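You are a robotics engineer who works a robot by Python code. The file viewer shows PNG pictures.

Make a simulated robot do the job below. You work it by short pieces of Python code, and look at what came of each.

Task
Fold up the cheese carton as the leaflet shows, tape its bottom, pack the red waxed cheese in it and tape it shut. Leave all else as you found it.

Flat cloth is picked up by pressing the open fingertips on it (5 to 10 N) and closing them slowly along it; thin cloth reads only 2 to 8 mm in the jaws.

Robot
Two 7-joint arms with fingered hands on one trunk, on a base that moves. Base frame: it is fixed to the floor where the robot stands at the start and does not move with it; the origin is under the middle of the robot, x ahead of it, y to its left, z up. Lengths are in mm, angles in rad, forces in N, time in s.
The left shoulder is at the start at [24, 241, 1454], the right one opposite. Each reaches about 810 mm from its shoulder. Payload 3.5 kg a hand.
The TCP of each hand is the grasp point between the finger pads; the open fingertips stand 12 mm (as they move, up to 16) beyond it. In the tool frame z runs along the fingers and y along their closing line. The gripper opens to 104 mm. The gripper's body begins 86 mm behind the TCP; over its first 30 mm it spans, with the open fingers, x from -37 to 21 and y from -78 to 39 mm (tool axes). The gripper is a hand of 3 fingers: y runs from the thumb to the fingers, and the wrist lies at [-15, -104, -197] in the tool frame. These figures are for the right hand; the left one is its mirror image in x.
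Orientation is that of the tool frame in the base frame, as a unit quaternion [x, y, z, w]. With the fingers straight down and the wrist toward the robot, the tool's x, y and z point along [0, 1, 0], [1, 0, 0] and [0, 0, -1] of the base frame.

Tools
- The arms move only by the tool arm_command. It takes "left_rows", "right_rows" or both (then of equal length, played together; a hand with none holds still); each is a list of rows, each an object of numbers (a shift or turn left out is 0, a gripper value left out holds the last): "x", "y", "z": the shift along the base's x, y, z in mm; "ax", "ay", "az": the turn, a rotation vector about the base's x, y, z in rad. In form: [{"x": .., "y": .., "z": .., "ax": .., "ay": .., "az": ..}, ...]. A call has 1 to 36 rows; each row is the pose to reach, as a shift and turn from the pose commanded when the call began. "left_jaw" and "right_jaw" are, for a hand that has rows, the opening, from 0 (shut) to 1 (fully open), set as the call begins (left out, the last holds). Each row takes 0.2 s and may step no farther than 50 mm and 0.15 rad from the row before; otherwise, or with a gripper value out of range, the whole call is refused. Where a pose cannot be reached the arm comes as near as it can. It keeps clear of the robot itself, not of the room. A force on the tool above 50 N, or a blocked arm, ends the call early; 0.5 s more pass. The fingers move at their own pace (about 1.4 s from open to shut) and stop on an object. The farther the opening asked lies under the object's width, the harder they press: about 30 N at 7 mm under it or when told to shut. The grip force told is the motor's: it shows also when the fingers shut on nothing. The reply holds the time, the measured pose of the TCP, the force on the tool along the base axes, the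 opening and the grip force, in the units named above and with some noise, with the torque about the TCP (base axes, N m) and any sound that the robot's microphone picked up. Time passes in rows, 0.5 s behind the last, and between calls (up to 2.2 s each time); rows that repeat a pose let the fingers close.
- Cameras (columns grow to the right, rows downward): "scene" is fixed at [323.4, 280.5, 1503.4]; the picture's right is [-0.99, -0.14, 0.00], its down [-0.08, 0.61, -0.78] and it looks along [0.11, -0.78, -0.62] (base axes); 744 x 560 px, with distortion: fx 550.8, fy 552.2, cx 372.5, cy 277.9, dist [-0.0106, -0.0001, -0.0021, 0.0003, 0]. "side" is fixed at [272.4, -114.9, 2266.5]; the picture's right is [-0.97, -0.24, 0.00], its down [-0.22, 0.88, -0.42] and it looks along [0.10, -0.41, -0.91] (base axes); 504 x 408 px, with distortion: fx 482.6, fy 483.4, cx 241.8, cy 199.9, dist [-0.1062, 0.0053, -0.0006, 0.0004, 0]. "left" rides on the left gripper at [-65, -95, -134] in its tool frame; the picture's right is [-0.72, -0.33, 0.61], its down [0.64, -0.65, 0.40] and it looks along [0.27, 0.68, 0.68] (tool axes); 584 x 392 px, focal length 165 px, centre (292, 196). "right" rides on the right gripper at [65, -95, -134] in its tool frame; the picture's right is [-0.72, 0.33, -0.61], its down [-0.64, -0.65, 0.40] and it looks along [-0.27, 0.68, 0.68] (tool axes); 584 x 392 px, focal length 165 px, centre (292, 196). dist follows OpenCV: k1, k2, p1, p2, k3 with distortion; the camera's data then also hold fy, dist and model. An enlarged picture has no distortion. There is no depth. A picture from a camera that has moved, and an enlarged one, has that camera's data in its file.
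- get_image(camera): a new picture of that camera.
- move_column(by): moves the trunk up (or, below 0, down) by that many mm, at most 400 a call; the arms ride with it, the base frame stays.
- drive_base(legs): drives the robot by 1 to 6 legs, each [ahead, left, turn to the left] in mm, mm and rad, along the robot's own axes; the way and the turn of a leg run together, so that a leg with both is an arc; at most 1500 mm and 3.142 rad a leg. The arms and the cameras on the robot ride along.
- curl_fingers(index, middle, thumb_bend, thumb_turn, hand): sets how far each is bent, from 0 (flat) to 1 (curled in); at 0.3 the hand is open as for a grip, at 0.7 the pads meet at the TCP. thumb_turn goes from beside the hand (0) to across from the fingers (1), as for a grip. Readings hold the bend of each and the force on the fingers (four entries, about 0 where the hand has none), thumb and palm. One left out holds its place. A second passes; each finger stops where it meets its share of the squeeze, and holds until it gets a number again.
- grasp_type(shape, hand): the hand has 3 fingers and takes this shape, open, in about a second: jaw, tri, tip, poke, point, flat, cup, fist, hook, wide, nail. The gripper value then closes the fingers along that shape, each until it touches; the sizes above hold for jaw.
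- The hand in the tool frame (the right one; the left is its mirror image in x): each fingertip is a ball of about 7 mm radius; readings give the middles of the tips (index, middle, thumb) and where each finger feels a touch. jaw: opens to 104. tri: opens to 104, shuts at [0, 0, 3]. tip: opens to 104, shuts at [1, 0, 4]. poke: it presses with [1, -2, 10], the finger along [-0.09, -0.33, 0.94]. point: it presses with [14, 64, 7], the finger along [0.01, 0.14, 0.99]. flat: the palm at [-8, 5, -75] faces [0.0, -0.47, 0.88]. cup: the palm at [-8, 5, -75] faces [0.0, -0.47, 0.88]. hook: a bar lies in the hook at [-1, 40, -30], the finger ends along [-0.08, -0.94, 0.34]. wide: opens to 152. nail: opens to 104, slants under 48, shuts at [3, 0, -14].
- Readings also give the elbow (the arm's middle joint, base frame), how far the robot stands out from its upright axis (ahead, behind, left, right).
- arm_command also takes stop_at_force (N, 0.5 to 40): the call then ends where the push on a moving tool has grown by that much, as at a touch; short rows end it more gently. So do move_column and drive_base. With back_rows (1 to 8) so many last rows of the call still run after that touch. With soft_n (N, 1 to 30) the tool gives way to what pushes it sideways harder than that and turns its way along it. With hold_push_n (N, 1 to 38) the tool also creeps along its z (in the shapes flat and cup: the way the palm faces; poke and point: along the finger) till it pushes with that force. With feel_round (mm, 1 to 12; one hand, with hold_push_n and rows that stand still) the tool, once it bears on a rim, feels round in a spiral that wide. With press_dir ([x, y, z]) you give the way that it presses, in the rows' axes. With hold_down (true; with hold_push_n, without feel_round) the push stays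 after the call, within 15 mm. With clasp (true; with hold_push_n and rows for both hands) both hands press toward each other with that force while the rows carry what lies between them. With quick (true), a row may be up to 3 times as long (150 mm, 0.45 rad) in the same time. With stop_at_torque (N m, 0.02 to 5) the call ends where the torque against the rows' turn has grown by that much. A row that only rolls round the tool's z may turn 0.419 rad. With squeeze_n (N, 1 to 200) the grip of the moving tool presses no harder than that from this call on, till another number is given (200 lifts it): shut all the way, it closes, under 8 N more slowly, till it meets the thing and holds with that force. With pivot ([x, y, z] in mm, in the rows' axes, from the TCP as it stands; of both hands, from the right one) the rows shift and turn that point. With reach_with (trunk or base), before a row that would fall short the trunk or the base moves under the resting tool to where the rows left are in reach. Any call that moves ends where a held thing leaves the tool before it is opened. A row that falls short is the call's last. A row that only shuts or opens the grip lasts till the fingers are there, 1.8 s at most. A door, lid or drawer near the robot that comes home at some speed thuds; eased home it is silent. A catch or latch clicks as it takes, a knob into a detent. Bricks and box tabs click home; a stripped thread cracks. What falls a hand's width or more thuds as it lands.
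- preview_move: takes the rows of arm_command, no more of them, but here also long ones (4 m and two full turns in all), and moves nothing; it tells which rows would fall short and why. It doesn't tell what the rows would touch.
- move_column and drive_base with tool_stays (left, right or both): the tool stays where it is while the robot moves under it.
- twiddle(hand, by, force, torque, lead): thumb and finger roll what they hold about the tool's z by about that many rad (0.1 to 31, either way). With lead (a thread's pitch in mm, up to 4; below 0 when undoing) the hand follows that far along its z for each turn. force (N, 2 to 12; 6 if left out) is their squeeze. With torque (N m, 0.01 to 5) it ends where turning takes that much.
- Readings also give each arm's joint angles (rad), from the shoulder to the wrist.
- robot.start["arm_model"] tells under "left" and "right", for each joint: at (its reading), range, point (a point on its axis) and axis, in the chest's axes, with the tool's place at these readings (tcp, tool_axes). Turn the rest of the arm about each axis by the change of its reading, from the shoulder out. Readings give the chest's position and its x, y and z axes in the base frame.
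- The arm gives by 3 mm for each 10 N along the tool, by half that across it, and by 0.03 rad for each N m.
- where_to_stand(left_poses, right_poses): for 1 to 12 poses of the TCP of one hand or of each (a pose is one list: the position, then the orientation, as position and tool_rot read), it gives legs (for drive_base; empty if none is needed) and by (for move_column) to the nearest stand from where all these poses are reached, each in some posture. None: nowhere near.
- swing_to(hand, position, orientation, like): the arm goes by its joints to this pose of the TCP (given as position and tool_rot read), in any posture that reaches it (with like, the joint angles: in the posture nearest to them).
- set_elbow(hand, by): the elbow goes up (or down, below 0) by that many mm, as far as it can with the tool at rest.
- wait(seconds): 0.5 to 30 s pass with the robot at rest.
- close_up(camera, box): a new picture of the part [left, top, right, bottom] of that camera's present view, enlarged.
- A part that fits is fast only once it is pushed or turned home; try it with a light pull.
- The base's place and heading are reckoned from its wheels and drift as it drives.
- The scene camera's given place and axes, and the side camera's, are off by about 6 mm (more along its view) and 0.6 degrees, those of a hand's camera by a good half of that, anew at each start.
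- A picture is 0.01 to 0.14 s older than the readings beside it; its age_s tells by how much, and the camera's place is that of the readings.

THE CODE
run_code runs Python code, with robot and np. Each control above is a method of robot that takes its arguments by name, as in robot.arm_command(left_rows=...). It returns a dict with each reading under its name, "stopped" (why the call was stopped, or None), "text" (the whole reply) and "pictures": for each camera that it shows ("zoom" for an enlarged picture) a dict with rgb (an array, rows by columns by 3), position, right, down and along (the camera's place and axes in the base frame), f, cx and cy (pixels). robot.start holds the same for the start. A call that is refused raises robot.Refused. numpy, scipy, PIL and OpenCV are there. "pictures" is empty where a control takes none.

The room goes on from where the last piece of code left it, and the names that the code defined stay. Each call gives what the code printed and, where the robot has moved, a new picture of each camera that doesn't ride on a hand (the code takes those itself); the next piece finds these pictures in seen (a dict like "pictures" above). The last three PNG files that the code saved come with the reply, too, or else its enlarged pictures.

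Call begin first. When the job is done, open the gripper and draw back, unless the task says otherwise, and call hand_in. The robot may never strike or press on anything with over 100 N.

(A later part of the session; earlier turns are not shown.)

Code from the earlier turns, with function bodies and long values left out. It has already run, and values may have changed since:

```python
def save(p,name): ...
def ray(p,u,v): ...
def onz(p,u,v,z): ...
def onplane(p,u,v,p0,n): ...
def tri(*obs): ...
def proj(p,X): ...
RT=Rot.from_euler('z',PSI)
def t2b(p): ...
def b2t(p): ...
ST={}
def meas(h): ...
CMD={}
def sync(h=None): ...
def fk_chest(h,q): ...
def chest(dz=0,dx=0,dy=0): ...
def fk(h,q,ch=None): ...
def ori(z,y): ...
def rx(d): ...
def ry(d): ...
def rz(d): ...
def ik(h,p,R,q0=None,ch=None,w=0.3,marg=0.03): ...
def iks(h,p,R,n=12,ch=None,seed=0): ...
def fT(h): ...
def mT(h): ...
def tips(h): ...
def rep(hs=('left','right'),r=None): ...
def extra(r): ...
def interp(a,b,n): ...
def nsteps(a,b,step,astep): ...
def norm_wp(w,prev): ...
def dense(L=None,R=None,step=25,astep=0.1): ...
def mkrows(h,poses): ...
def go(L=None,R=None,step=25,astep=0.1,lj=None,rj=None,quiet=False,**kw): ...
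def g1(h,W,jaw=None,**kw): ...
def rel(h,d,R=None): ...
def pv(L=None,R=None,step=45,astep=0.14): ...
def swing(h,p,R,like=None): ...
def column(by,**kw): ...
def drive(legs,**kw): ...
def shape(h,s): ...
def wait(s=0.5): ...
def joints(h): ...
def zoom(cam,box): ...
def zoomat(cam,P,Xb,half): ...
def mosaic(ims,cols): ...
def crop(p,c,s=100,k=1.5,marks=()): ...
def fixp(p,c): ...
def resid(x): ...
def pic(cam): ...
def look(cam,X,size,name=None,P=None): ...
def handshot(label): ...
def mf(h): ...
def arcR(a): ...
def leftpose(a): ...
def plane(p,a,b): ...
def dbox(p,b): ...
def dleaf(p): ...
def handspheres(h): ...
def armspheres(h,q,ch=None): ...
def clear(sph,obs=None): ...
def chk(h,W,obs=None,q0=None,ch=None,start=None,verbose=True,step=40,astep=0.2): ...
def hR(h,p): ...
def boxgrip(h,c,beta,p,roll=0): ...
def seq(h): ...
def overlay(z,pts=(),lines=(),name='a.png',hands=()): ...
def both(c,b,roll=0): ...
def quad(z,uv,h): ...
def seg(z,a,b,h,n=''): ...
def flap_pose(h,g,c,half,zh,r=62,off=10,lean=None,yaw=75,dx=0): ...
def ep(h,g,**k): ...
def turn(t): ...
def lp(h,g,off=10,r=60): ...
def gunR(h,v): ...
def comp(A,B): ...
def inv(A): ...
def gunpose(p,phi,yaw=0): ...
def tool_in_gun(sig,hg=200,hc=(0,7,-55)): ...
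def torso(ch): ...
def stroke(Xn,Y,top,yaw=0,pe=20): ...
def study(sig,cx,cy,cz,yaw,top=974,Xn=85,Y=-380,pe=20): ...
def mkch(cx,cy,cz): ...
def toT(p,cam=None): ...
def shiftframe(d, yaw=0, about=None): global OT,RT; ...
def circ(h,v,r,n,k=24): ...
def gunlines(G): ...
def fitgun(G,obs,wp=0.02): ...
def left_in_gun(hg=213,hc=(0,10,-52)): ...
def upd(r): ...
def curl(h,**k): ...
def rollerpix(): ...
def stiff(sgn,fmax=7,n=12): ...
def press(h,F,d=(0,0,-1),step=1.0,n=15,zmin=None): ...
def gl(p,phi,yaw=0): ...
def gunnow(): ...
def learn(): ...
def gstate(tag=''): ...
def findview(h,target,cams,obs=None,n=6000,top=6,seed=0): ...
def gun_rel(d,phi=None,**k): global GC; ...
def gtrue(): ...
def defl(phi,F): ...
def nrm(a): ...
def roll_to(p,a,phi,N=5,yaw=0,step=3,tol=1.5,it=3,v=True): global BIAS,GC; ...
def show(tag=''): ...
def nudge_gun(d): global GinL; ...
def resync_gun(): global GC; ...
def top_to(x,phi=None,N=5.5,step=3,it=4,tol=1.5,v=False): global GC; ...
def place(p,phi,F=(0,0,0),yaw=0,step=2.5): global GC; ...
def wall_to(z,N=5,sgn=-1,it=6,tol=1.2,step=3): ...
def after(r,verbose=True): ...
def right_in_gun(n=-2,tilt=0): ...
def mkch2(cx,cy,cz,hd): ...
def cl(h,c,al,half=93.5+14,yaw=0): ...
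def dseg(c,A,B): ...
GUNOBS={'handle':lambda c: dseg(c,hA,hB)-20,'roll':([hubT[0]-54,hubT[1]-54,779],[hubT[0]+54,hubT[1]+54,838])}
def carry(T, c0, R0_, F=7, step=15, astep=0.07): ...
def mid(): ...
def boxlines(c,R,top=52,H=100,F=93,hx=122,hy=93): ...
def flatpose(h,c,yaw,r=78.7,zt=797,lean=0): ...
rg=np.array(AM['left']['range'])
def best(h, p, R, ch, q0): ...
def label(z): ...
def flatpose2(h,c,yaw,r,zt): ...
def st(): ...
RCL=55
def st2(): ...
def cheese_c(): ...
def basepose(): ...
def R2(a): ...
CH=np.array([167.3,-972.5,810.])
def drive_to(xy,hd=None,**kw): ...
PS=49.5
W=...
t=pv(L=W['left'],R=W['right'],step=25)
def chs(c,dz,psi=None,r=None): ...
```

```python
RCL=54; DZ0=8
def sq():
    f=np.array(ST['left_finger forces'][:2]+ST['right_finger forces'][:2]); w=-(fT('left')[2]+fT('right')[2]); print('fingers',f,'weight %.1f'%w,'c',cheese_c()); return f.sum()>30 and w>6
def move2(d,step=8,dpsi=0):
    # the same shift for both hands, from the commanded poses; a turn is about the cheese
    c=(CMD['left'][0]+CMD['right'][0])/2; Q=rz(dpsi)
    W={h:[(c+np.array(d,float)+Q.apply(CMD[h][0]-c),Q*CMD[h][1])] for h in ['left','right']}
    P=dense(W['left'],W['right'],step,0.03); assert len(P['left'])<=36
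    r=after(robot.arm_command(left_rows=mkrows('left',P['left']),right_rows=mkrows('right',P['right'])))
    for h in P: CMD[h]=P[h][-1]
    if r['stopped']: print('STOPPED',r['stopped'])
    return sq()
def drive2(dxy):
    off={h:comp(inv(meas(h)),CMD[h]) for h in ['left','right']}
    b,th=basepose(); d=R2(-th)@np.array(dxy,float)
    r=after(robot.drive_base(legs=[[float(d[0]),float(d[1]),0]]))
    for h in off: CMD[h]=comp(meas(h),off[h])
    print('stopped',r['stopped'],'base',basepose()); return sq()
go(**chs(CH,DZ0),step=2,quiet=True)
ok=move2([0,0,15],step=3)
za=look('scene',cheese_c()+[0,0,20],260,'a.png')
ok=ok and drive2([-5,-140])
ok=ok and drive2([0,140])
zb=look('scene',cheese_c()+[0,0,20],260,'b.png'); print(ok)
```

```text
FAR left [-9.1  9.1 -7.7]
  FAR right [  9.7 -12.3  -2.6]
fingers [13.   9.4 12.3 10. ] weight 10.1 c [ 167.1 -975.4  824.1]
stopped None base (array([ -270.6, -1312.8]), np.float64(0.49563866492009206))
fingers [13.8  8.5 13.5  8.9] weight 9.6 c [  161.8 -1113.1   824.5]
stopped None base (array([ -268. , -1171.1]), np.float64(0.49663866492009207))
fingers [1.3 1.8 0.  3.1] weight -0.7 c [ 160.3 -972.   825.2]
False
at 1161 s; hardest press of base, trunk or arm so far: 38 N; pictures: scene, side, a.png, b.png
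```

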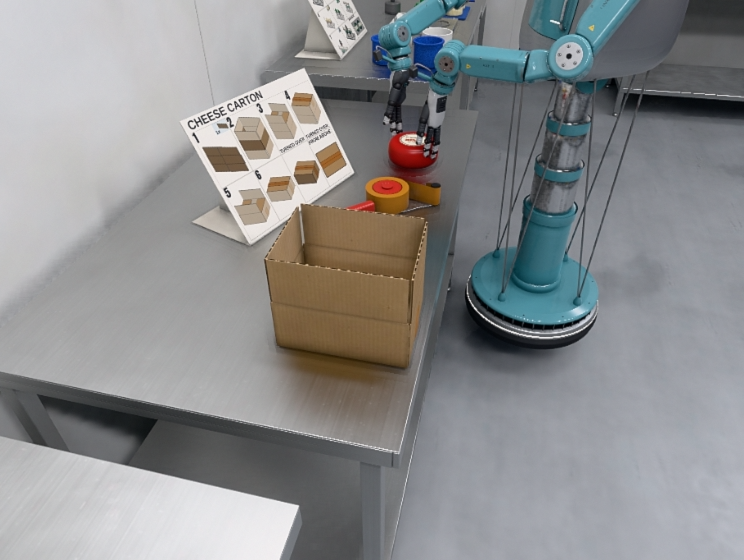

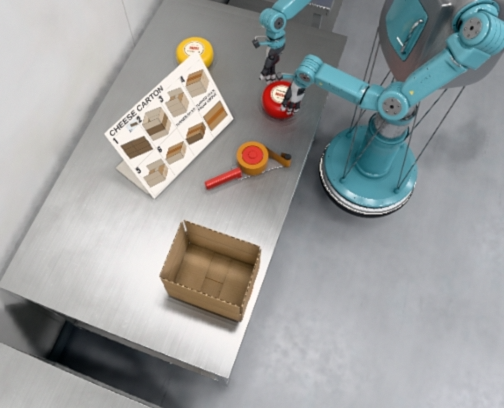

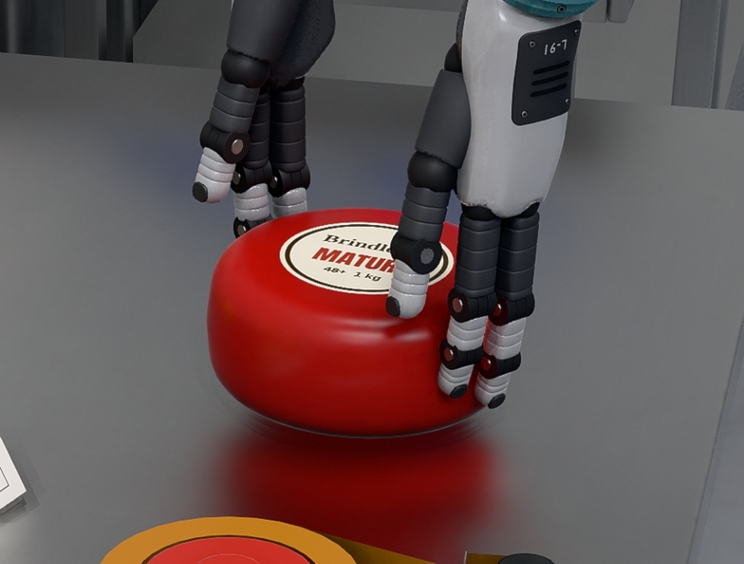

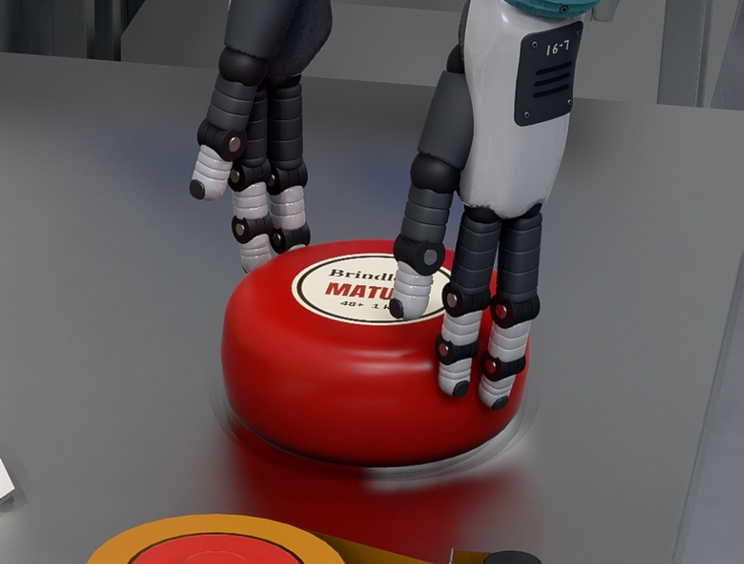

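```python
sync(); rep()
c=cheese_c()
go(**chs(c,28,r=92),step=4,quiet=True)
zc2=look('scene',[160,-972,830],260); zc=look('side',[160,-972,830],300)
overlay(zc2,hands=['left','right'],name='a.png'); overlay(zc,hands=['left','right'],name='b.png'); st()
```

```text
L p [ 159.2 -966.5  896.7] err [0. 0. 0.] rot [0. 0. 0.] F [-2.3  1.5  0.4] M [0.11, 0.18, 0.04] w 0.0 g 0.1 ff [1.3, 1.8, 0.0, 0.1, 0.0, 0.0]
R p [ 164.7 -972.8  902.8] err [0. 0. 0.] rot [0. 0. 0.] F [ 1.9 -1.6  0.3] M [-0.15, -0.19, 0.07] w 0.0 g 0.0 ff [0.0, 3.1, 0.1, 0.0, 0.1, 0.0]
F [-0.1 -0.  -0.1] [-0.  -0.  -0.1] [0.1, 0.0] [0.0, 0.1] z 824.3 824.5
at 1164 s; hardest press of base, trunk or arm so far: 38 N; pictures: scene, side, a.png, b.png
```

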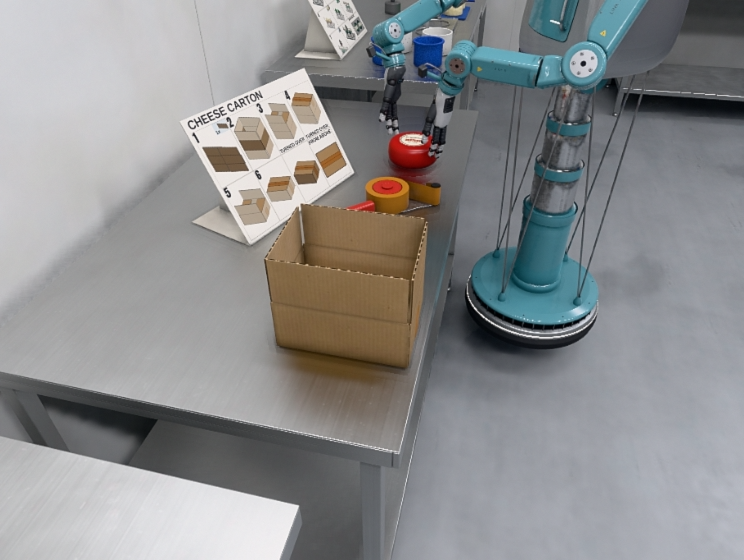

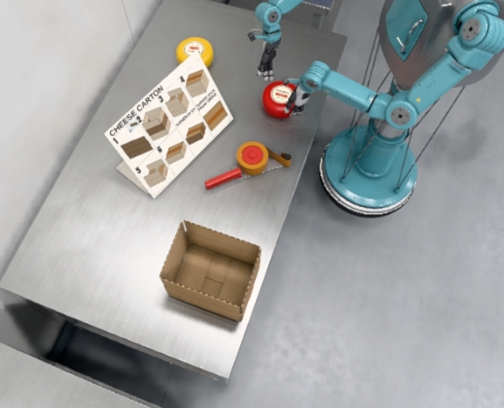

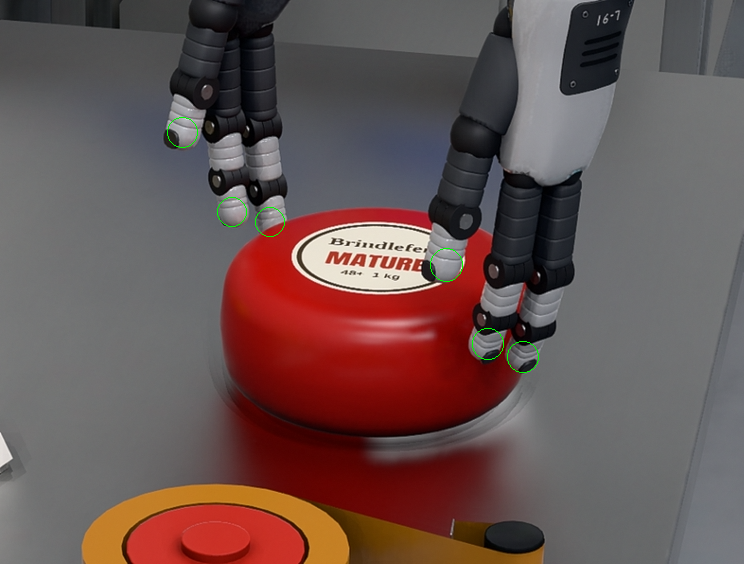

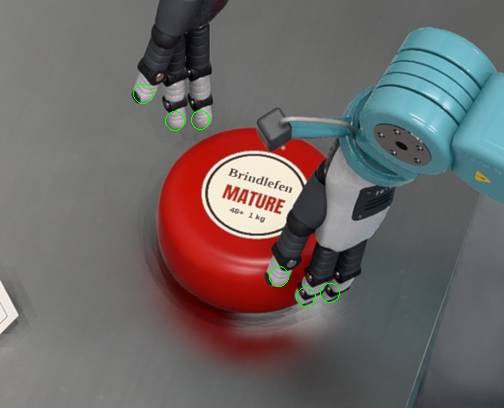

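```python
ct,res=tri((zc2,377,258),(zc,256,195)); print(ct,res,onz(zc2,377,258,840.5),onz(zc,256,195,840.5))
CH=np.r_[onz(zc,256,195,840.5)[:2],810]
go(**chs(CH,4,r=91),step=4,quiet=True)
for r_ in [82,78,75,72]:
    go(**chs(CH,4,r=r_),step=2.5,quiet=True); print(r_,end=' '); st()
def carry2(d,F=20,step=8,dpsi=0,n=None,still=0):
    n=n or max(1,int(np.ceil(max(np.linalg.norm(d)/step,abs(dpsi)/1.5)))); rows=[]
    for i in list(range(1,n+1))+[n]*still:
        t=RT.apply(np.array(d,float))*i/n; rows.append(dict(x=float(t[0]),y=float(t[1]),z=float(t[2]),az=float(np.radians(dpsi)*i/n)))
    pvv=RT.apply(cheese_c()-meas('right')[0])
    r=after(robot.arm_command(left_rows=rows,right_rows=rows,pivot=pvv.tolist(),clasp=True,hold_push_n=F)); sync()
    if r['stopped']: print('STOPPED',r['stopped'])
    print('F',fT('left'),fT('right'),'TCP',meas('left')[0],meas('right')[0]); return sq()
carry2([0,0,0],F=10,n=8)
```

```text
[ 157.9 -975.4  840.6] [0.6, 0.6] [ 158.5 -975.7  840.5] [ 157.3 -975.6  840.5]
82 F [ 0.3 -0.   0.3] [ 0.3 -0.2  0.1] [0.1, 0.0] [0.0, 0.0] z 800.4 801.5
78 F [-0.3  0.2 -0.2] [ 0.2 -0.2  0.1] [0.2, 0.1] [0.1, 0.0] z 802.0 800.8
75 F [-0.7  1.5  0.4] [ 0.3 -0.7 -0.1] [1.8, 0.0] [0.1, 0.3] z 802.4 801.8
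72 F [-2.9  3.1  0.2] [ 1.4 -1.2  0.1] [3.5, 1.5] [0.8, 1.8] z 801.0 799.0
F [-6.5  5.3 -0.3] [ 7.2 -5.2 -0.6] TCP [ 154.6 -971.5  883.7] [ 162.3 -977.8  885.2]
fingers [6.2 2.5 4.7 4. ] weight 0.9 c [ 157.  -976.5  807.2]
at 1174 s; hardest press of base, trunk or arm so far: 38 N; pictures: scene, side
```

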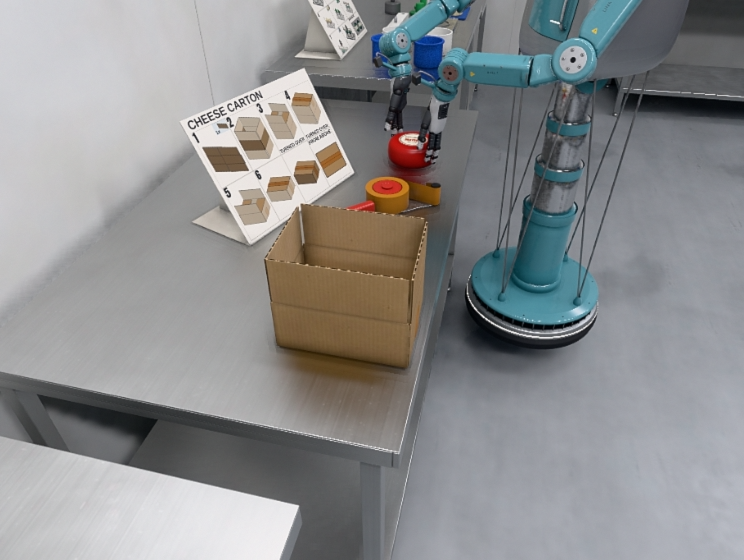

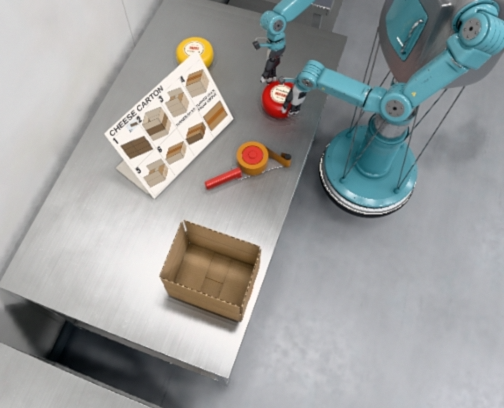

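```python
c=cheese_c(); CH=np.r_[c[:2],810]
go(L=[rel('left',rz(PS).apply([0,10,0]))],R=[rel('right',rz(PS).apply([0,-10,0]))],step=3,quiet=True); sync(); st()
TOE={'left':2.5,'right':3.0}
go(**chs(CH,5,r=80),step=3,quiet=True); st()
go(**chs(CH,5,r=73),step=2.5,quiet=True); st()
carry2([0,0,2],F=14,n=8)
carry2([0,0,2],F=22,n=10)
za=look('scene',cheese_c()+[0,0,20],260,'a.png')
```

```text
F [-1.2  2.1 -0.7] [ 2.  -2.2 -1.1] [1.5, 0.0] [3.0, 0.4] z 801.9 802.1
F [-0.5  0.2 -0.5] [-0.1 -0.2 -0.1] [0.1, 0.0] [0.1, 0.0] z 803.2 804.0
F [-1.7  2.  -0.5] [ 2.7 -2.6  0.5] [2.1, 1.3] [2.3, 1.7] z 802.6 803.1
F [-5.8  6.4 -4.1] [ 5.5 -5.7 -4.2] TCP [ 155.4 -971.   889.5] [ 162.3 -977.8  891.2]
fingers [5.6 3.4 4.6 4.1] weight 8.3 c [ 156.8 -976.3  812.8]
F [-7.6  6.6 -4.4] [ 7.1 -6.5 -3.5] TCP [ 151.1 -958.2  890.4] [ 157.1 -967.   891.8]
fingers [6.  4.1 3.8 6.7] weight 7.9 c [ 151.8 -964.   813.5]
at 1183 s; hardest press of base, trunk or arm so far: 38 N; pictures: scene, side, a.png
```

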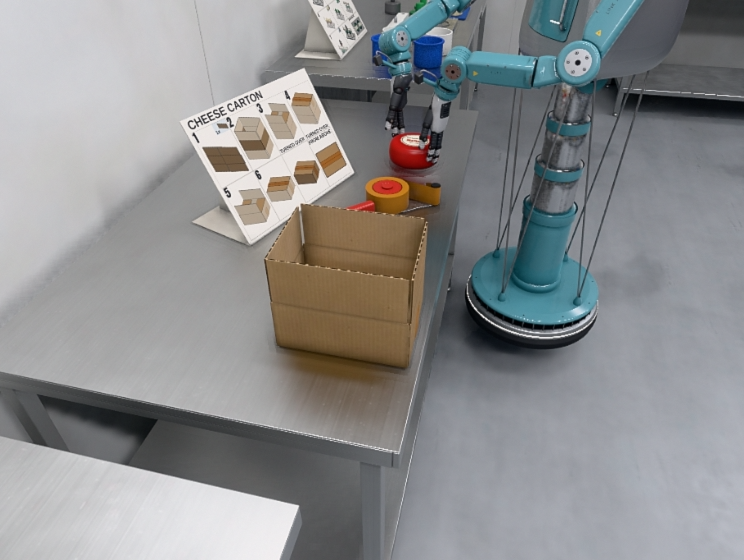

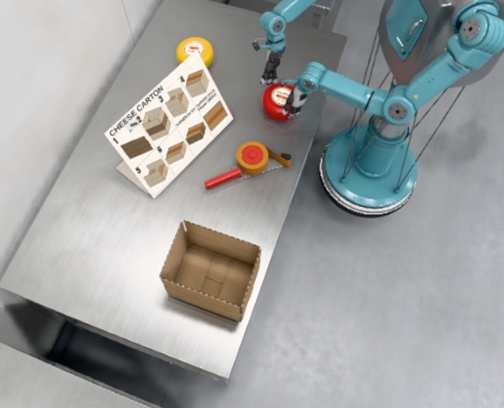

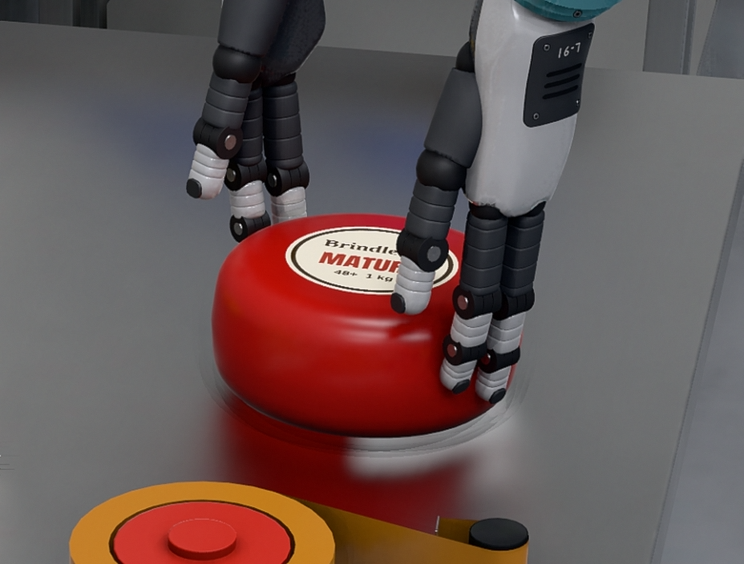

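```python
c=cheese_c(); CH=np.r_[c[:2],810]
go(L=[rel('left',[0,0,-3])],R=[rel('right',[0,0,-3])],step=2,quiet=True)
go(L=[rel('left',rz(PS).apply([0,20,0]))],R=[rel('right',rz(PS).apply([0,-20,0]))],step=3,quiet=True); sync(); st()
LEAN=14
def flatpose2(h,c,yaw,r,zt,lean=None):
    lean=LEAN if lean is None else lean
    p,R=flatpose(h,c,yaw,r=r,zt=zt,lean=lean); s=1 if h=='left' else -1
    k=np.array([c[0],c[1],zt])+rz(yaw).apply([0,s*r,0]); Q=rz(s*(TOE[h]-0.44*lean))
    return (k+Q.apply(p-k),Q*R)
def chs(c,dz,psi=None,r=None,lean=None):
    psi=PS if psi is None else psi; r=RCL if r is None else r
    return dict(L=[flatpose2('left',c,psi,r,798+dz,lean)],R=[flatpose2('right',c,psi,r,798+dz,lean)])
k=chs(CH,5,r=88); t=pv(**k)
for h,w in [('left',k['L']),('right',k['R'])]: chk(h,w,obs=GUNOBS)
```

```text
F [-0.  -0.1  0.2] [ 0.3 -0.4  0.2] [0.1, 0.0] [0.1, 0.0] z 809.2 806.9
PV 2 right hand would fall short: row 2 (row 2: the arm is stretched; short by 10.0 mm and 0.105 rad; the last pose is in reach with the trunk moved by -100.0 mm; with reach_with the robot looks for a place from which the rows are in reach)
left fingertips at the last pose, as now bent (base frame): [[356.0, -1089.0, 814.0], [346.0, -1113.0, 807.0], [369.0, -1062.0, 858.0]]
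right fingertips at the last pose, as now bent (base frame): [[484.0, -1216.0, 812.0], [467.0, -1232.0, 801.0], [513.0, -1204.0, 856.0]]
l [ 116.4 -938.2  900.7] err 0.0 marg 0.66 j2 [(90, 'knuck', 'table'), (125, 'knuck', 'roll')] elb [-289. -837. 1096.]
r [ 183.  -994.5  900.7] err 9.5 marg 0.16 j4 [(95, 'knuck', 'table'), (136, 'palm', 'table')] elb [   93. -1235.  1208.]
at 1188 s; hardest press of base, trunk or arm so far: 38 N; pictures: scene, side
```

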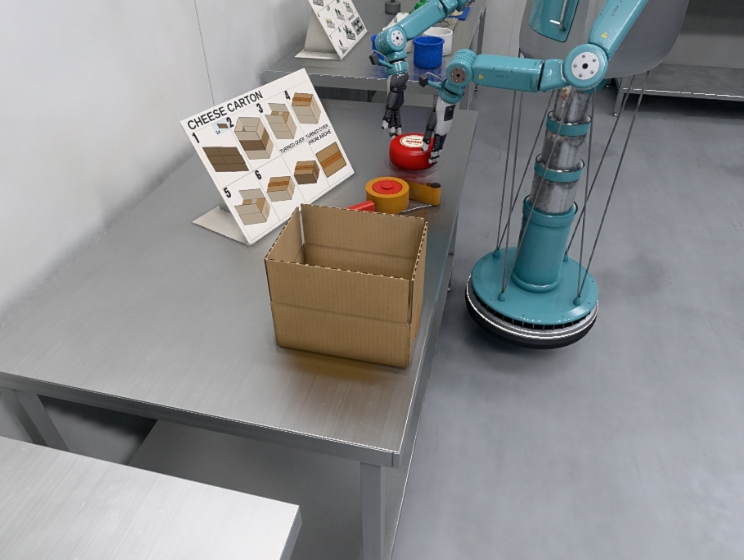

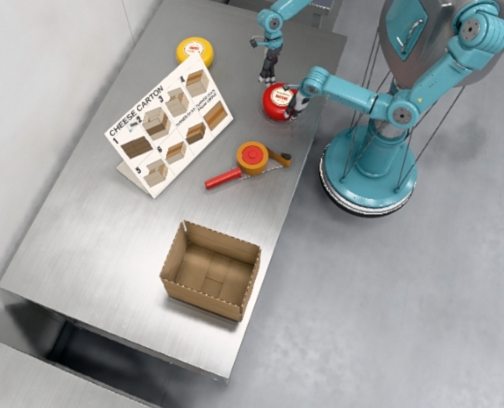

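```python
seq=[(8,32,90,14),(5,32,88,14),(8,32,54,14),(222,32,54,14),(222,44,54,0),(80,49.5,54,0),(14,49.5,54,0)]
W={h:[flatpose2(h,CH,ps,r_,798+dz,ln) for dz,ps,r_,ln in seq] for h in ['left','right']}
for h in W: chk(h,W[h],obs=GUNOBS)
t=pv(L=W['left'],R=W['right'],step=25,astep=0.1)
if 'every row' in t:
    PS=32
    go(**chs(CH,12,psi=49.5,r=92,lean=0),step=4,quiet=True)
    go(**chs(CH,12,psi=41,r=93,lean=7),step=6,astep=0.04,quiet=True)
    go(**chs(CH,8,r=90),step=6,astep=0.04); joints('left'); joints('right')
    for r_ in [82,78,75,72]:
        go(**chs(CH,4,r=r_),step=2.5,quiet=True); print(r_,end=' '); st()
    za=look('scene',cheese_c()+[0,0,20],260,'a.png')
```

```text
l [ 124.8 -927.   903.7] err 0.0 marg 0.61 j2 [(93, 'knuck', 'roll'), (93, 'knuck', 'table')] elb [-237. -826. 1119.]
l [ 125.8 -928.7  900.7] err 0.0 marg 0.60 j2 [(90, 'knuck', 'table'), (93, 'knuck', 'roll')] elb [-235. -828. 1119.]
l [ 143.9 -957.6  903.7] err 0.0 marg 0.54 j2 [(93, 'knuck', 'table'), (115, 'knuck', 'roll')] elb [-219. -843. 1121.]
l [ 143.9 -957.6 1117.7] err 0.0 marg 0.39 j6 [(129, 'knuck', 'table'), (133, 'knuck', 'roll')] elb [-204. -797. 1155.]
l [ 162.4 -971.5 1104. ] err 0.0 marg 0.19 j7 [(286, 'knuck', 'roll'), (303, 'knuck', 'leaflet')] elb [-176. -823. 1160.]
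l [ 163.1 -970.4  962. ] err 0.0 marg 0.26 j7 [(173, 'knuck', 'table'), (189, 'knuck', 'roll')] elb [-217. -846. 1121.]
l [ 163.1 -970.4  896. ] err 0.0 marg 0.36 j7 [(107, 'knuck', 'table'), (148, 'palm', 'table')] elb [-219. -860. 1114.]
r [  173.5 -1004.2   903.7] err 0.0 marg 0.73 j2 [(93, 'knuck', 'table'), (133, 'palm', 'table')] elb [   79. -1342.  1149.]
r [  172.4 -1002.5   900.7] err 0.0 marg 0.72 j2 [(90, 'knuck', 'table'), (130, 'palm', 'table')] elb [   78. -1340.  1148.]
r [ 154.4 -973.7  903.7] err 0.0 marg 0.67 j2 [(93, 'knuck', 'table'), (133, 'palm', 'table')] elb [   73. -1324.  1146.]
r [ 154.4 -973.7 1117.7] err 0.0 marg 0.53 j6 [(129, 'knuck', 'table'), (169, 'palm', 'table')] elb [  123. -1363.  1197.]
r [ 145.1 -952.7 1104. ] err 0.0 marg 0.40 j6 [(248, 'knuck', 'leaflet'), (266, 'cam', 'leaflet')] elb [  133. -1316.  1222.]
r [ 144.1 -953.4  962. ] err 0.0 marg 0.64 j6 [(173, 'knuck', 'table'), (186, 'cam', 'leaflet')] elb [  102. -1300.  1183.]
r [ 144.1 -953.4  896. ] err 0.0 marg 0.55 j2 [(107, 'knuck', 'table'), (148, 'palm', 'table')] elb [   83. -1274.  1171.]
PV 30 every row is in reach
left fingertips at the last pose, as now bent (base frame): [[381.0, -1114.0, 823.0], [372.0, -1138.0, 814.0], [399.0, -1093.0, 869.0]]
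right fingertips at the last pose, as now bent (base frame): [[458.0, -1191.0, 822.0], [442.0, -1207.0, 810.0], [481.0, -1175.0, 867.0]]
L p [ 122.8 -926.3  903.5] err [-1.9  0.7 -0.2] rot [-0.2 -0.2  0.1] F [ 0.8  0.1 -0.1] M [-0.01, 0.03, -0.02] w 96.0 g 0.0 ff [0.0, 0.1, 0.1, 0.0, 0.1, 0.0]
R p [  172.3 -1005.8   903.5] err [-1.2 -1.6 -0.2] rot [-0.1  0.2 -0. ] F [-0.4 -0.3  0.2] M [0.01, -0.05, -0.01] w 0.2 g 0.0 ff [0.1, 0.1, 0.0, 0.1, 0.0, 0.0]
left [0.53, 0.22, -0.62, 1.09, 1.12, -1.2, 1.8] margin [1.68, 0.62, 1.95, 1.06, 1.74, 0.81, 1.2] elbow [-238.8 -825.4 1122.1]
right [0.67, 0.32, -0.81, 0.94, 1.39, -1.19, 1.61] margin [1.82, 0.72, 1.75, 0.9, 1.47, 0.82, 1.39] elbow [   79.5 -1339.7  1147.3]
82 F [0.1 0.  0.1] [ 0.1 -0.2  0.2] [0.0, 0.0] [0.0, 0.0] z 805.0 801.2
78 F [ 0.   0.2 -0. ] [ 0.  -0.1 -0.2] [0.0, 0.0] [0.1, 0.1] z 800.7 800.7
75 F [-0.3 -0.   0.1] [-0.  -0.8 -0.2] [0.0, 0.2] [0.1, 0.7] z 802.8 802.2
72 F [-1.3  1.9  0.1] [ 1.4 -2.6  1.4] [1.4, 1.4] [0.6, 2.4] z 802.3 800.1
at 1199 s; hardest press of base, trunk or arm so far: 38 N; pictures: scene, side, a.png
```

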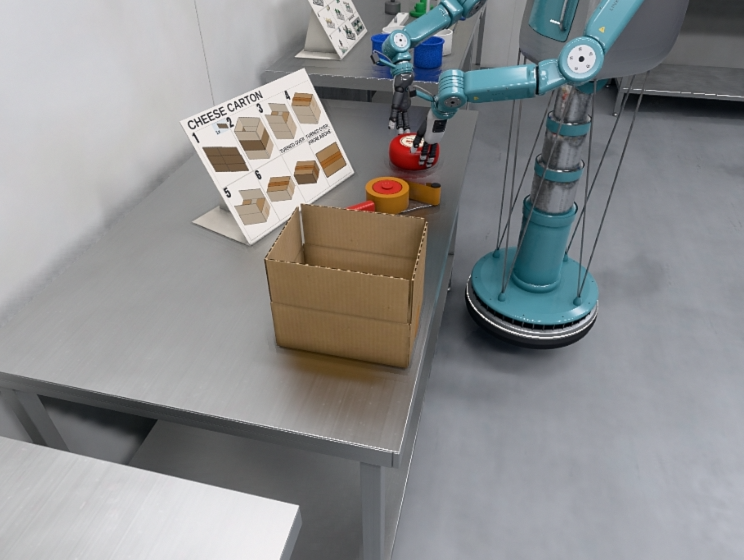

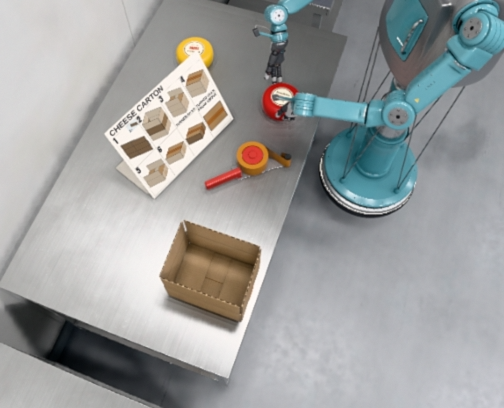

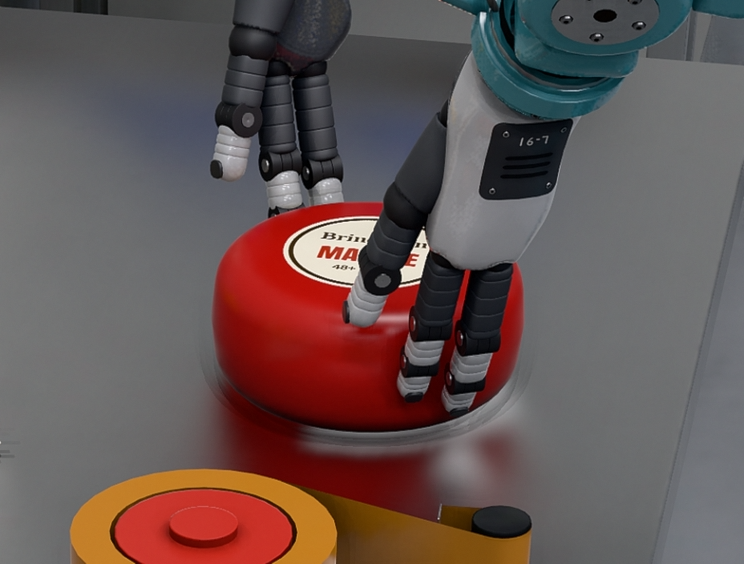

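```python
TOE={'left':2.5,'right':4.5}
TOE['right']=1.5
go(**chs(CH,4,r=77),step=2.5,quiet=True)
go(**chs(CH,4.5,r=71),step=2.5,quiet=True); st()
carry2([0,0,0],F=14,n=8)
carry2([0,0,0],F=22,n=10)
za=look('scene',cheese_c()+[0,0,20],260,'a.png')
```

```text
F [-1.8  2.2  0.7] [ 0.8 -3.2  1.1] [1.3, 1.6] [0.7, 3.5] z 802.1 801.0
F [-8.3 10.7  3.4] [  5.5 -10.5   3.8] TCP [ 138.3 -946.7  897.4] [ 159.8 -984.3  897.5]
fingers [6.9 7.  6.5 6.1] weight -7.2 c [ 152.  -965.1  806.1]
F [-14.3  18.9   3.2] [ 10.7 -21.9   0.5] TCP [ 139.7 -947.8  892.6] [ 160.3 -985.   894.3]
fingers [12.4 11.6 12.4 11.4] weight -3.7 c [ 151.7 -965.   804.6]
at 1206 s; hardest press of base, trunk or arm so far: 38 N; pictures: scene, side, a.png
```

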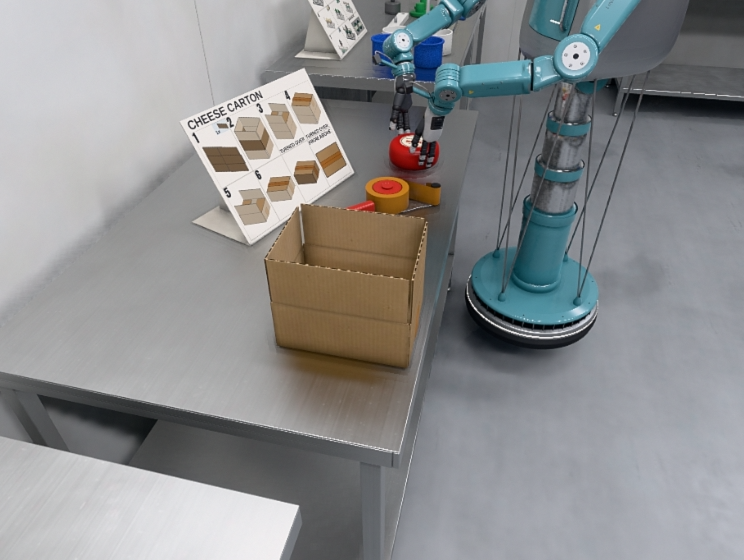

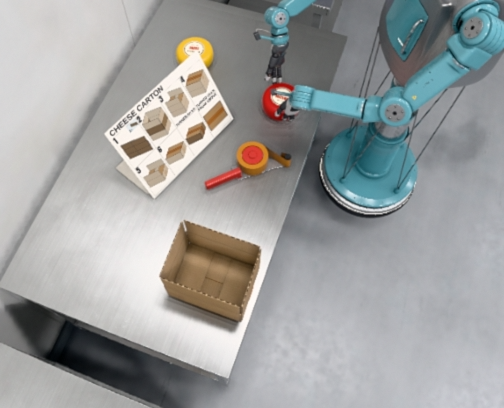

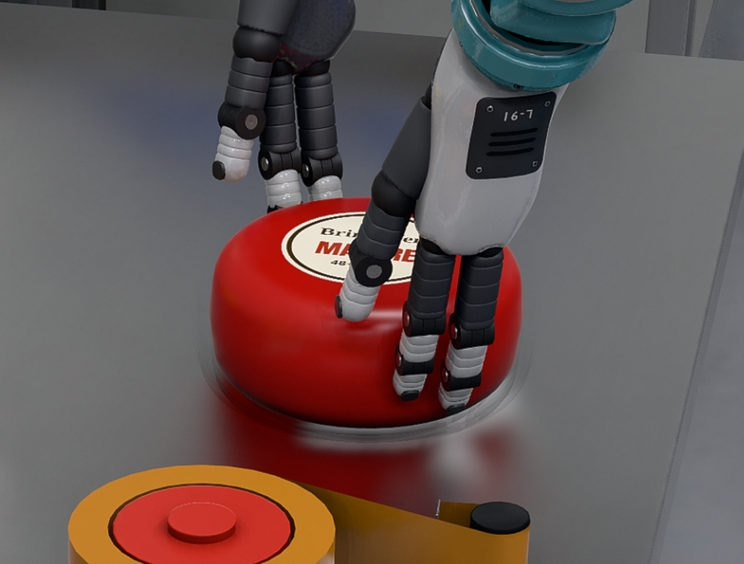

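```python
ok=carry2([0,0,17],F=22,step=3)
za=look('scene',[152,-965,840],260,'a.png')
for d in [[-3,-140],[3,140],[0,-60],[0,60]]:
    ok=ok and drive2(d)
zb=look('scene',cheese_c()+[0,0,22],260,'b.png'); print(ok)
```

```text
F [-11.1  19.   -5.2] [ 12.6 -19.5  -5.3] TCP [ 139.9 -947.5  908.9] [ 162.3 -984.2  909.3]
fingers [12.6 10.2 11.6 10.9] weight 10.5 c [ 153.2 -964.6  819.7]
stopped None base (array([ -267.5, -1313.9]), np.float64(0.5006386649200921))
fingers [13.7  9.8 11.7 11.9] weight 10.3 c [  152.4 -1103.4   819.3]
stopped None base (array([ -265.3, -1169.4]), np.float64(0.5036386649200921))
fingers [14.1  9.4 11.2 12.2] weight 9.9 c [ 151.9 -961.9  819.3]
stopped None base (array([ -268.8, -1229.1]), np.float64(0.5056386649200921))
fingers [13.8  8.6 11.7 11.1] weight 10.5 c [  152.2 -1022.    819.9]
stopped None base (array([ -269.6, -1170.7]), np.float64(0.5006386649200921))
fingers [13.9  9.2 11.3 11.9] weight 9.6 c [ 152.8 -963.9  820.8]
True
at 1225 s; hardest press of base, trunk or arm so far: 38 N; pictures: scene, side, a.png, b.png
```

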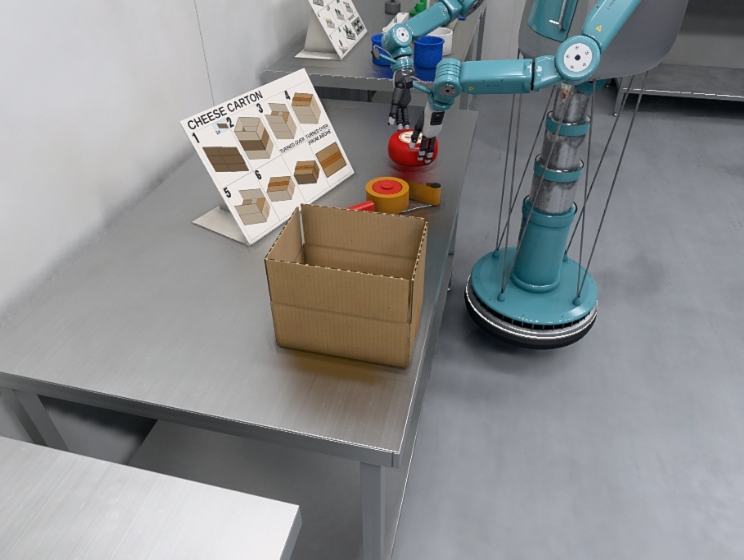

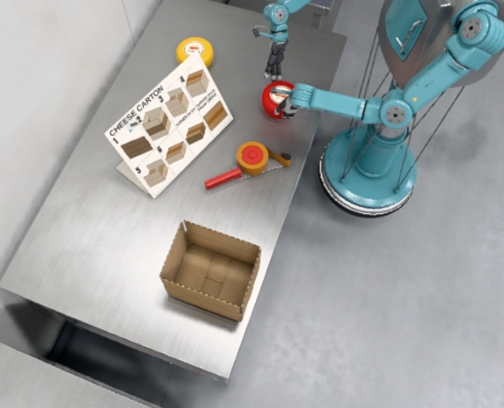

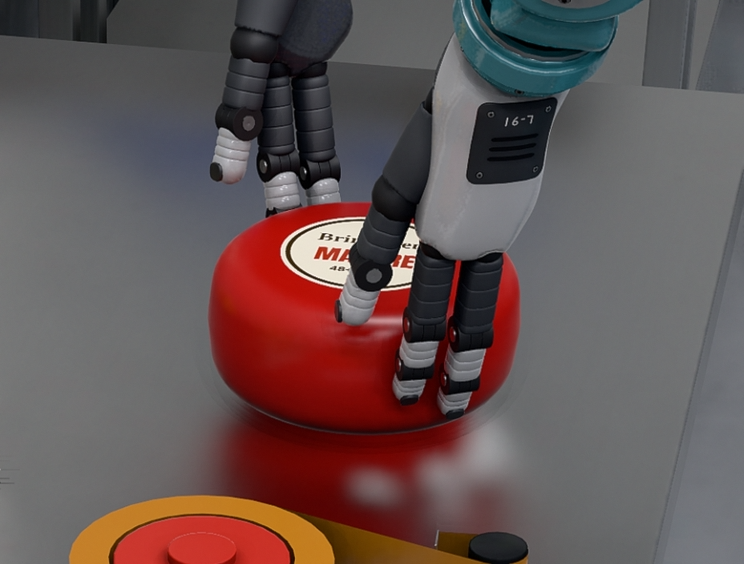

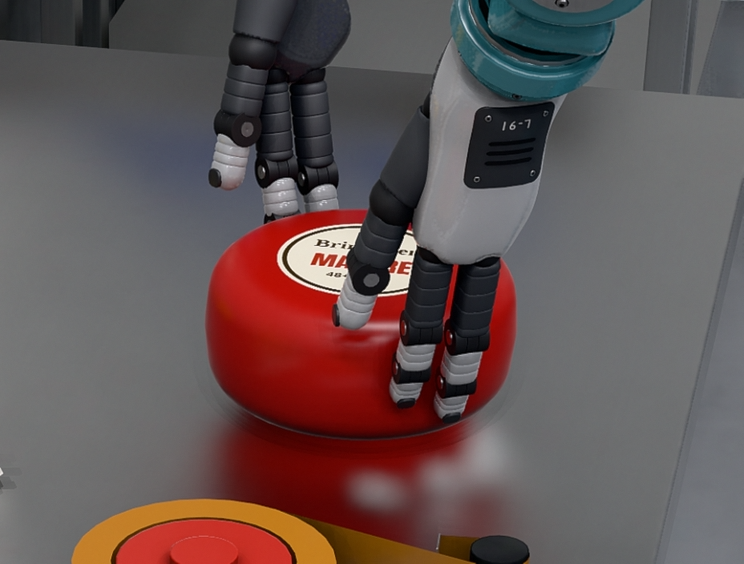

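```python
def flatpose2(h,c,yaw,r,zt,lean=None):
    lean=LEAN if lean is None else lean
    p,R=flatpose(h,c,yaw,r=r,zt=zt,lean=lean); s=1 if h=='left' else -1
    toe=(2.5-0.44*lean) if h=='left' else (3.0-0.547*lean)
    k=np.array([c[0],c[1],zt])+rz(yaw).apply([0,s*r,0]); Q=rz(s*toe)
    return (k+Q.apply(p-k),Q*R)
CS=dict(psi=32.,lean=14.,r=54.)
def adj(d=(0,0,0),step=6,**new):
    # plain rows, relative to the commanded poses: keeps the preload
    a=dict(CS); b={**CS,**new}; d=np.array(d,float)
    n=int(max(2,np.ceil(np.linalg.norm(d)/step),np.ceil(abs(a['psi']-b['psi'])/1.5),np.ceil(abs(a['lean']-b['lean'])/1.2))); assert n<=36,n
    rows={}
    for h in ['left','right']:
        p0,R0_=flatpose2(h,[0,0],a['psi'],a['r'],0,a['lean']); rows[h]=[]
        for i in range(1,n+1):
            t=i/n; m={k:a[k]+(b[k]-a[k])*t for k in a}
            p,R=flatpose2(h,d[:2]*t,m['psi'],m['r'],d[2]*t,m['lean'])
            rows[h].append(dict(zip(['x','y','z','ax','ay','az'],map(float,np.r_[RT.apply(p-p0),RT.apply((R*R0_.inv()).as_rotvec())]))))
    r=after(robot.arm_command(left_rows=rows['left'],right_rows=rows['right'])); CS.update(b); sync()
    if r['stopped']: print('STOPPED',r['stopped'])
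    print(CS,'F',fT('left'),fT('right'),end=' '); return sq()
ok=adj(lean=8)
ok=ok and adj(lean=2,psi=40)
ok=ok and adj(psi=49)
zb=look('scene',cheese_c()+[0,0,22],260,'b.png'); joints('left'); joints('right')
```

```text
{'psi': 32.0, 'lean': 8, 'r': 54.0} F [-10.9  20.6  -4. ] [ 11.2 -20.   -5.7] fingers [14.3  8.7 11.6 11.8] weight 9.7 c [ 151.5 -963.9  820.1]
{'psi': 40, 'lean': 2, 'r': 54.0} F [-15.5  19.9  -5. ] [ 15.3 -19.8  -4.7] fingers [15.   9.4 12.9 11.6] weight 9.7 c [ 152.5 -962.9  822. ]
{'psi': 49, 'lean': 2, 'r': 54.0} F [-18.5  17.9  -4.9] [ 18.8 -17.5  -4.4] fingers [15.6 10.1 13.5 12.1] weight 9.3 c [ 151.9 -963.   821.6]
left [0.49, 0.09, -0.72, 1.28, 0.56, -1.25, 2.58] margin [1.64, 0.49, 1.84, 1.23, 2.3, 0.76, 0.42] elbow [-226.8 -864.3 1108.3]
right [0.83, 0.16, -0.98, 0.86, 1.14, -1.27, 1.71] margin [1.98, 0.57, 1.59, 0.83, 1.72, 0.73, 1.29] elbow [   83.1 -1280.3  1170.9]
at 1230 s; hardest press of base, trunk or arm so far: 38 N; pictures: scene, side, b.png
```

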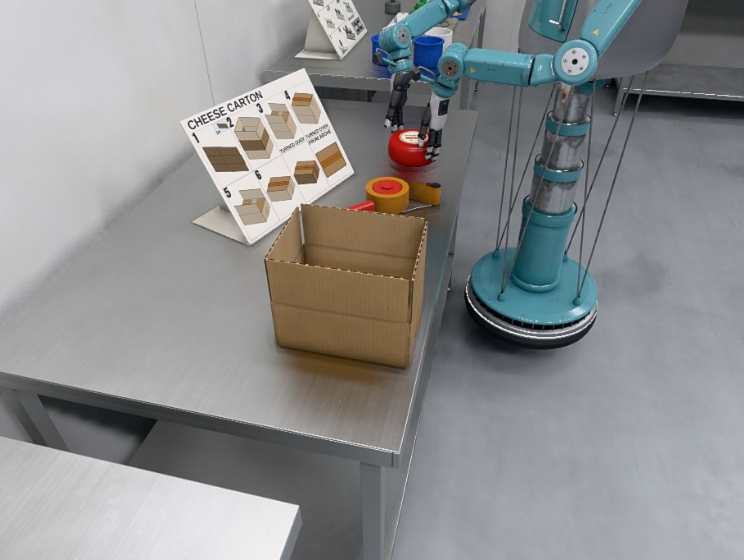

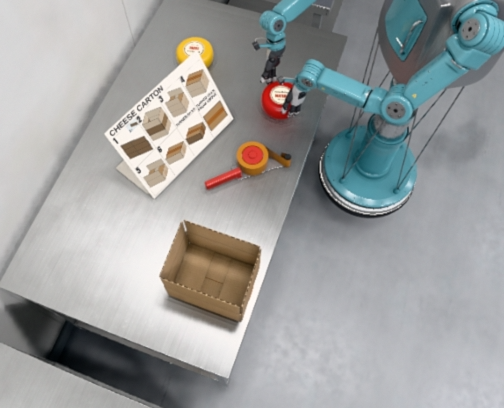

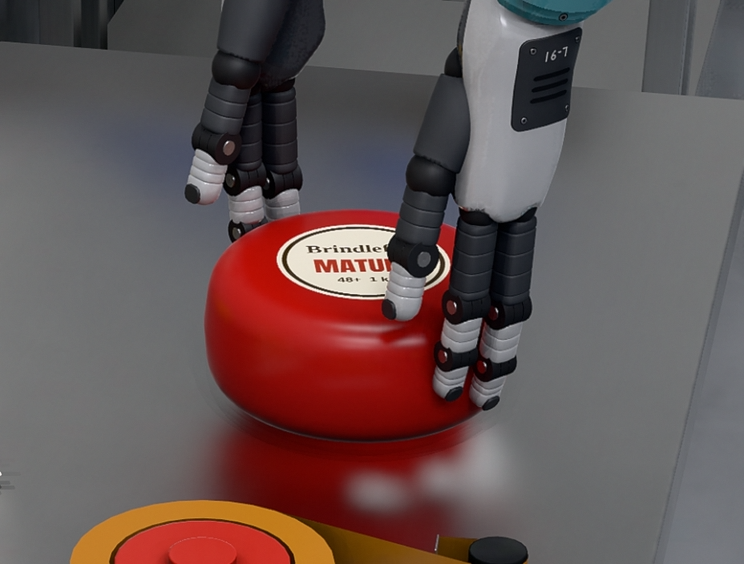

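```python
ok=adj(psi=32,lean=14)
ok=ok and carry2([0,0,0],F=22,n=6)
ok=ok and drive2([0,-40]) and drive2([0,40])
ok=ok and carry2([0,0,55],F=22,step=6)
ok=ok and carry2([0,0,75],F=22,step=8)
ok=ok and carry2([0,0,75],F=22,step=8)
print(ok); joints('left'); joints('right')
zb=look('scene',cheese_c()+[0,0,22],260,'b.png')
```

```text
{'psi': 32, 'lean': 14, 'r': 54.0} F [-11.5  19.6  -4.9] [ 12.2 -20.   -5.9] fingers [15.2  8.5 12.3 11.8] weight 10.8 c [ 152.5 -963.9  819.6]
F [-11.6  19.1  -4.8] [ 11.5 -18.9  -6.1] TCP [ 139.6 -945.7  908.6] [ 162.7 -984.   907.9]
fingers [14.2  7.6 11.4 10.8] weight 10.9 c [ 153.4 -963.1  819.3]
stopped None base (array([ -273.5, -1209.5]), np.float64(0.49963866492009207))
fingers [13.8  8.3 11.2 11.4] weight 8.5 c [  150.8 -1001.2   819.8]
stopped None base (array([ -270.2, -1168.2]), np.float64(0.5026386649200921))
fingers [12.9  8.8 11.8 10.2] weight 9.4 c [ 150.3 -962.9  819.4]
F [-12.   19.6  -4.8] [ 11.3 -19.1  -5.2] TCP [ 139.6 -943.8  965.2] [ 159.4 -983.2  964.3]
fingers [13.1  8.8 12.  10.3] weight 10.0 c [ 151.3 -962.1  875.5]
F [-11.1  20.3  -5.5] [ 12.1 -19.4  -4.5] TCP [ 138.7 -944.6 1040.1] [ 160.1 -981.6 1038.7]
fingers [12.9  9.6 13.1  9.7] weight 10.0 c [ 151.1 -961.5  950. ]
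F [-11.7  19.2  -4.4] [ 12.2 -19.3  -4.7] TCP [ 139.3 -943.1 1116. ] [ 161.1 -982.6 1114.2]
fingers [13.   9.7 13.9  9. ] weight 9.1 c [ 151.9 -962.  1025.9]
True
left [0.73, 0.24, -0.56, 1.64, 1.08, -1.68, 2.39] margin [1.88, 0.64, 2.01, 0.88, 1.78, 0.33, 0.61] elbow [-204.8 -793.6 1159.6]
right [0.86, 0.44, -0.72, 1.56, 1.36, -1.58, 2.23] margin [2.01, 0.84, 1.84, 0.95, 1.5, 0.43, 0.77] elbow [  124.2 -1358.6  1193.8]
at 1247 s; hardest press of base, trunk or arm so far: 38 N; pictures: scene, side, b.png
```

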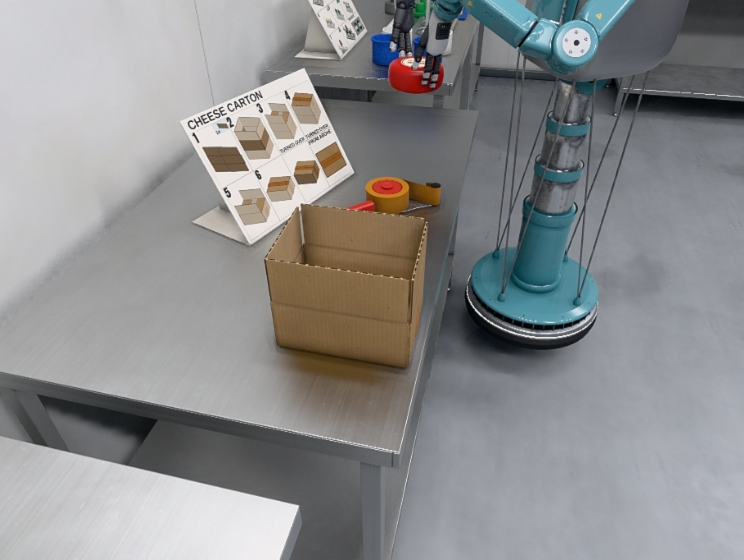

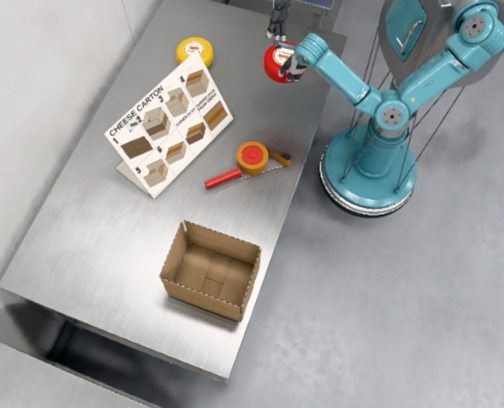

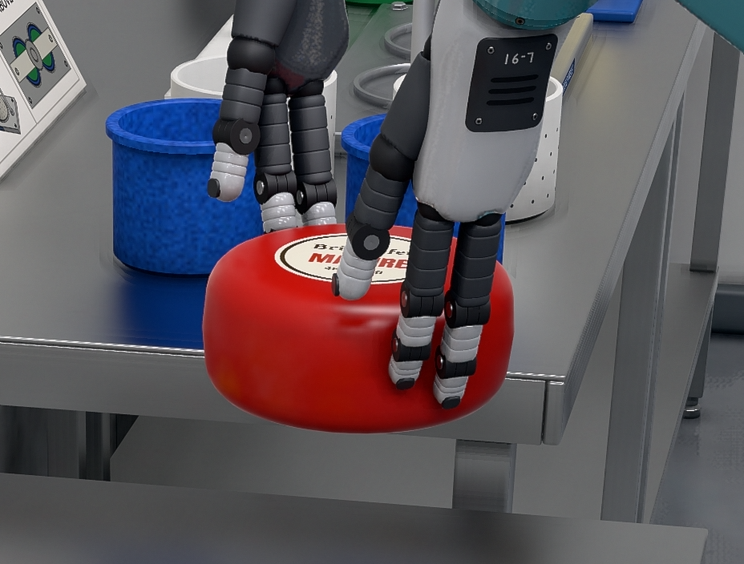

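```python
c=cheese_c()
ok=drive2([148-c[0],-265-c[1]])
c=cheese_c()
z=look('side',[147,-261,1000],420); overlay(z,hands=['left','right'],name='b.png')
z2=look('scene',[147,-261,1000],380); overlay(z2,hands=['left','right'],name='a.png')
zl=look('left',[147,-261,950],420,'c.png')
```

```text
stopped None base (array([-282.6, -474.7]), np.float64(0.5276386649200921))
fingers [12.4  9.7 14.1  8.5] weight 9.6 c [ 133.1 -256.9 1026.2]
at 1269 s; hardest press of base, trunk or arm so far: 38 N; pictures: scene, side, b.png, a.png, c.png
```

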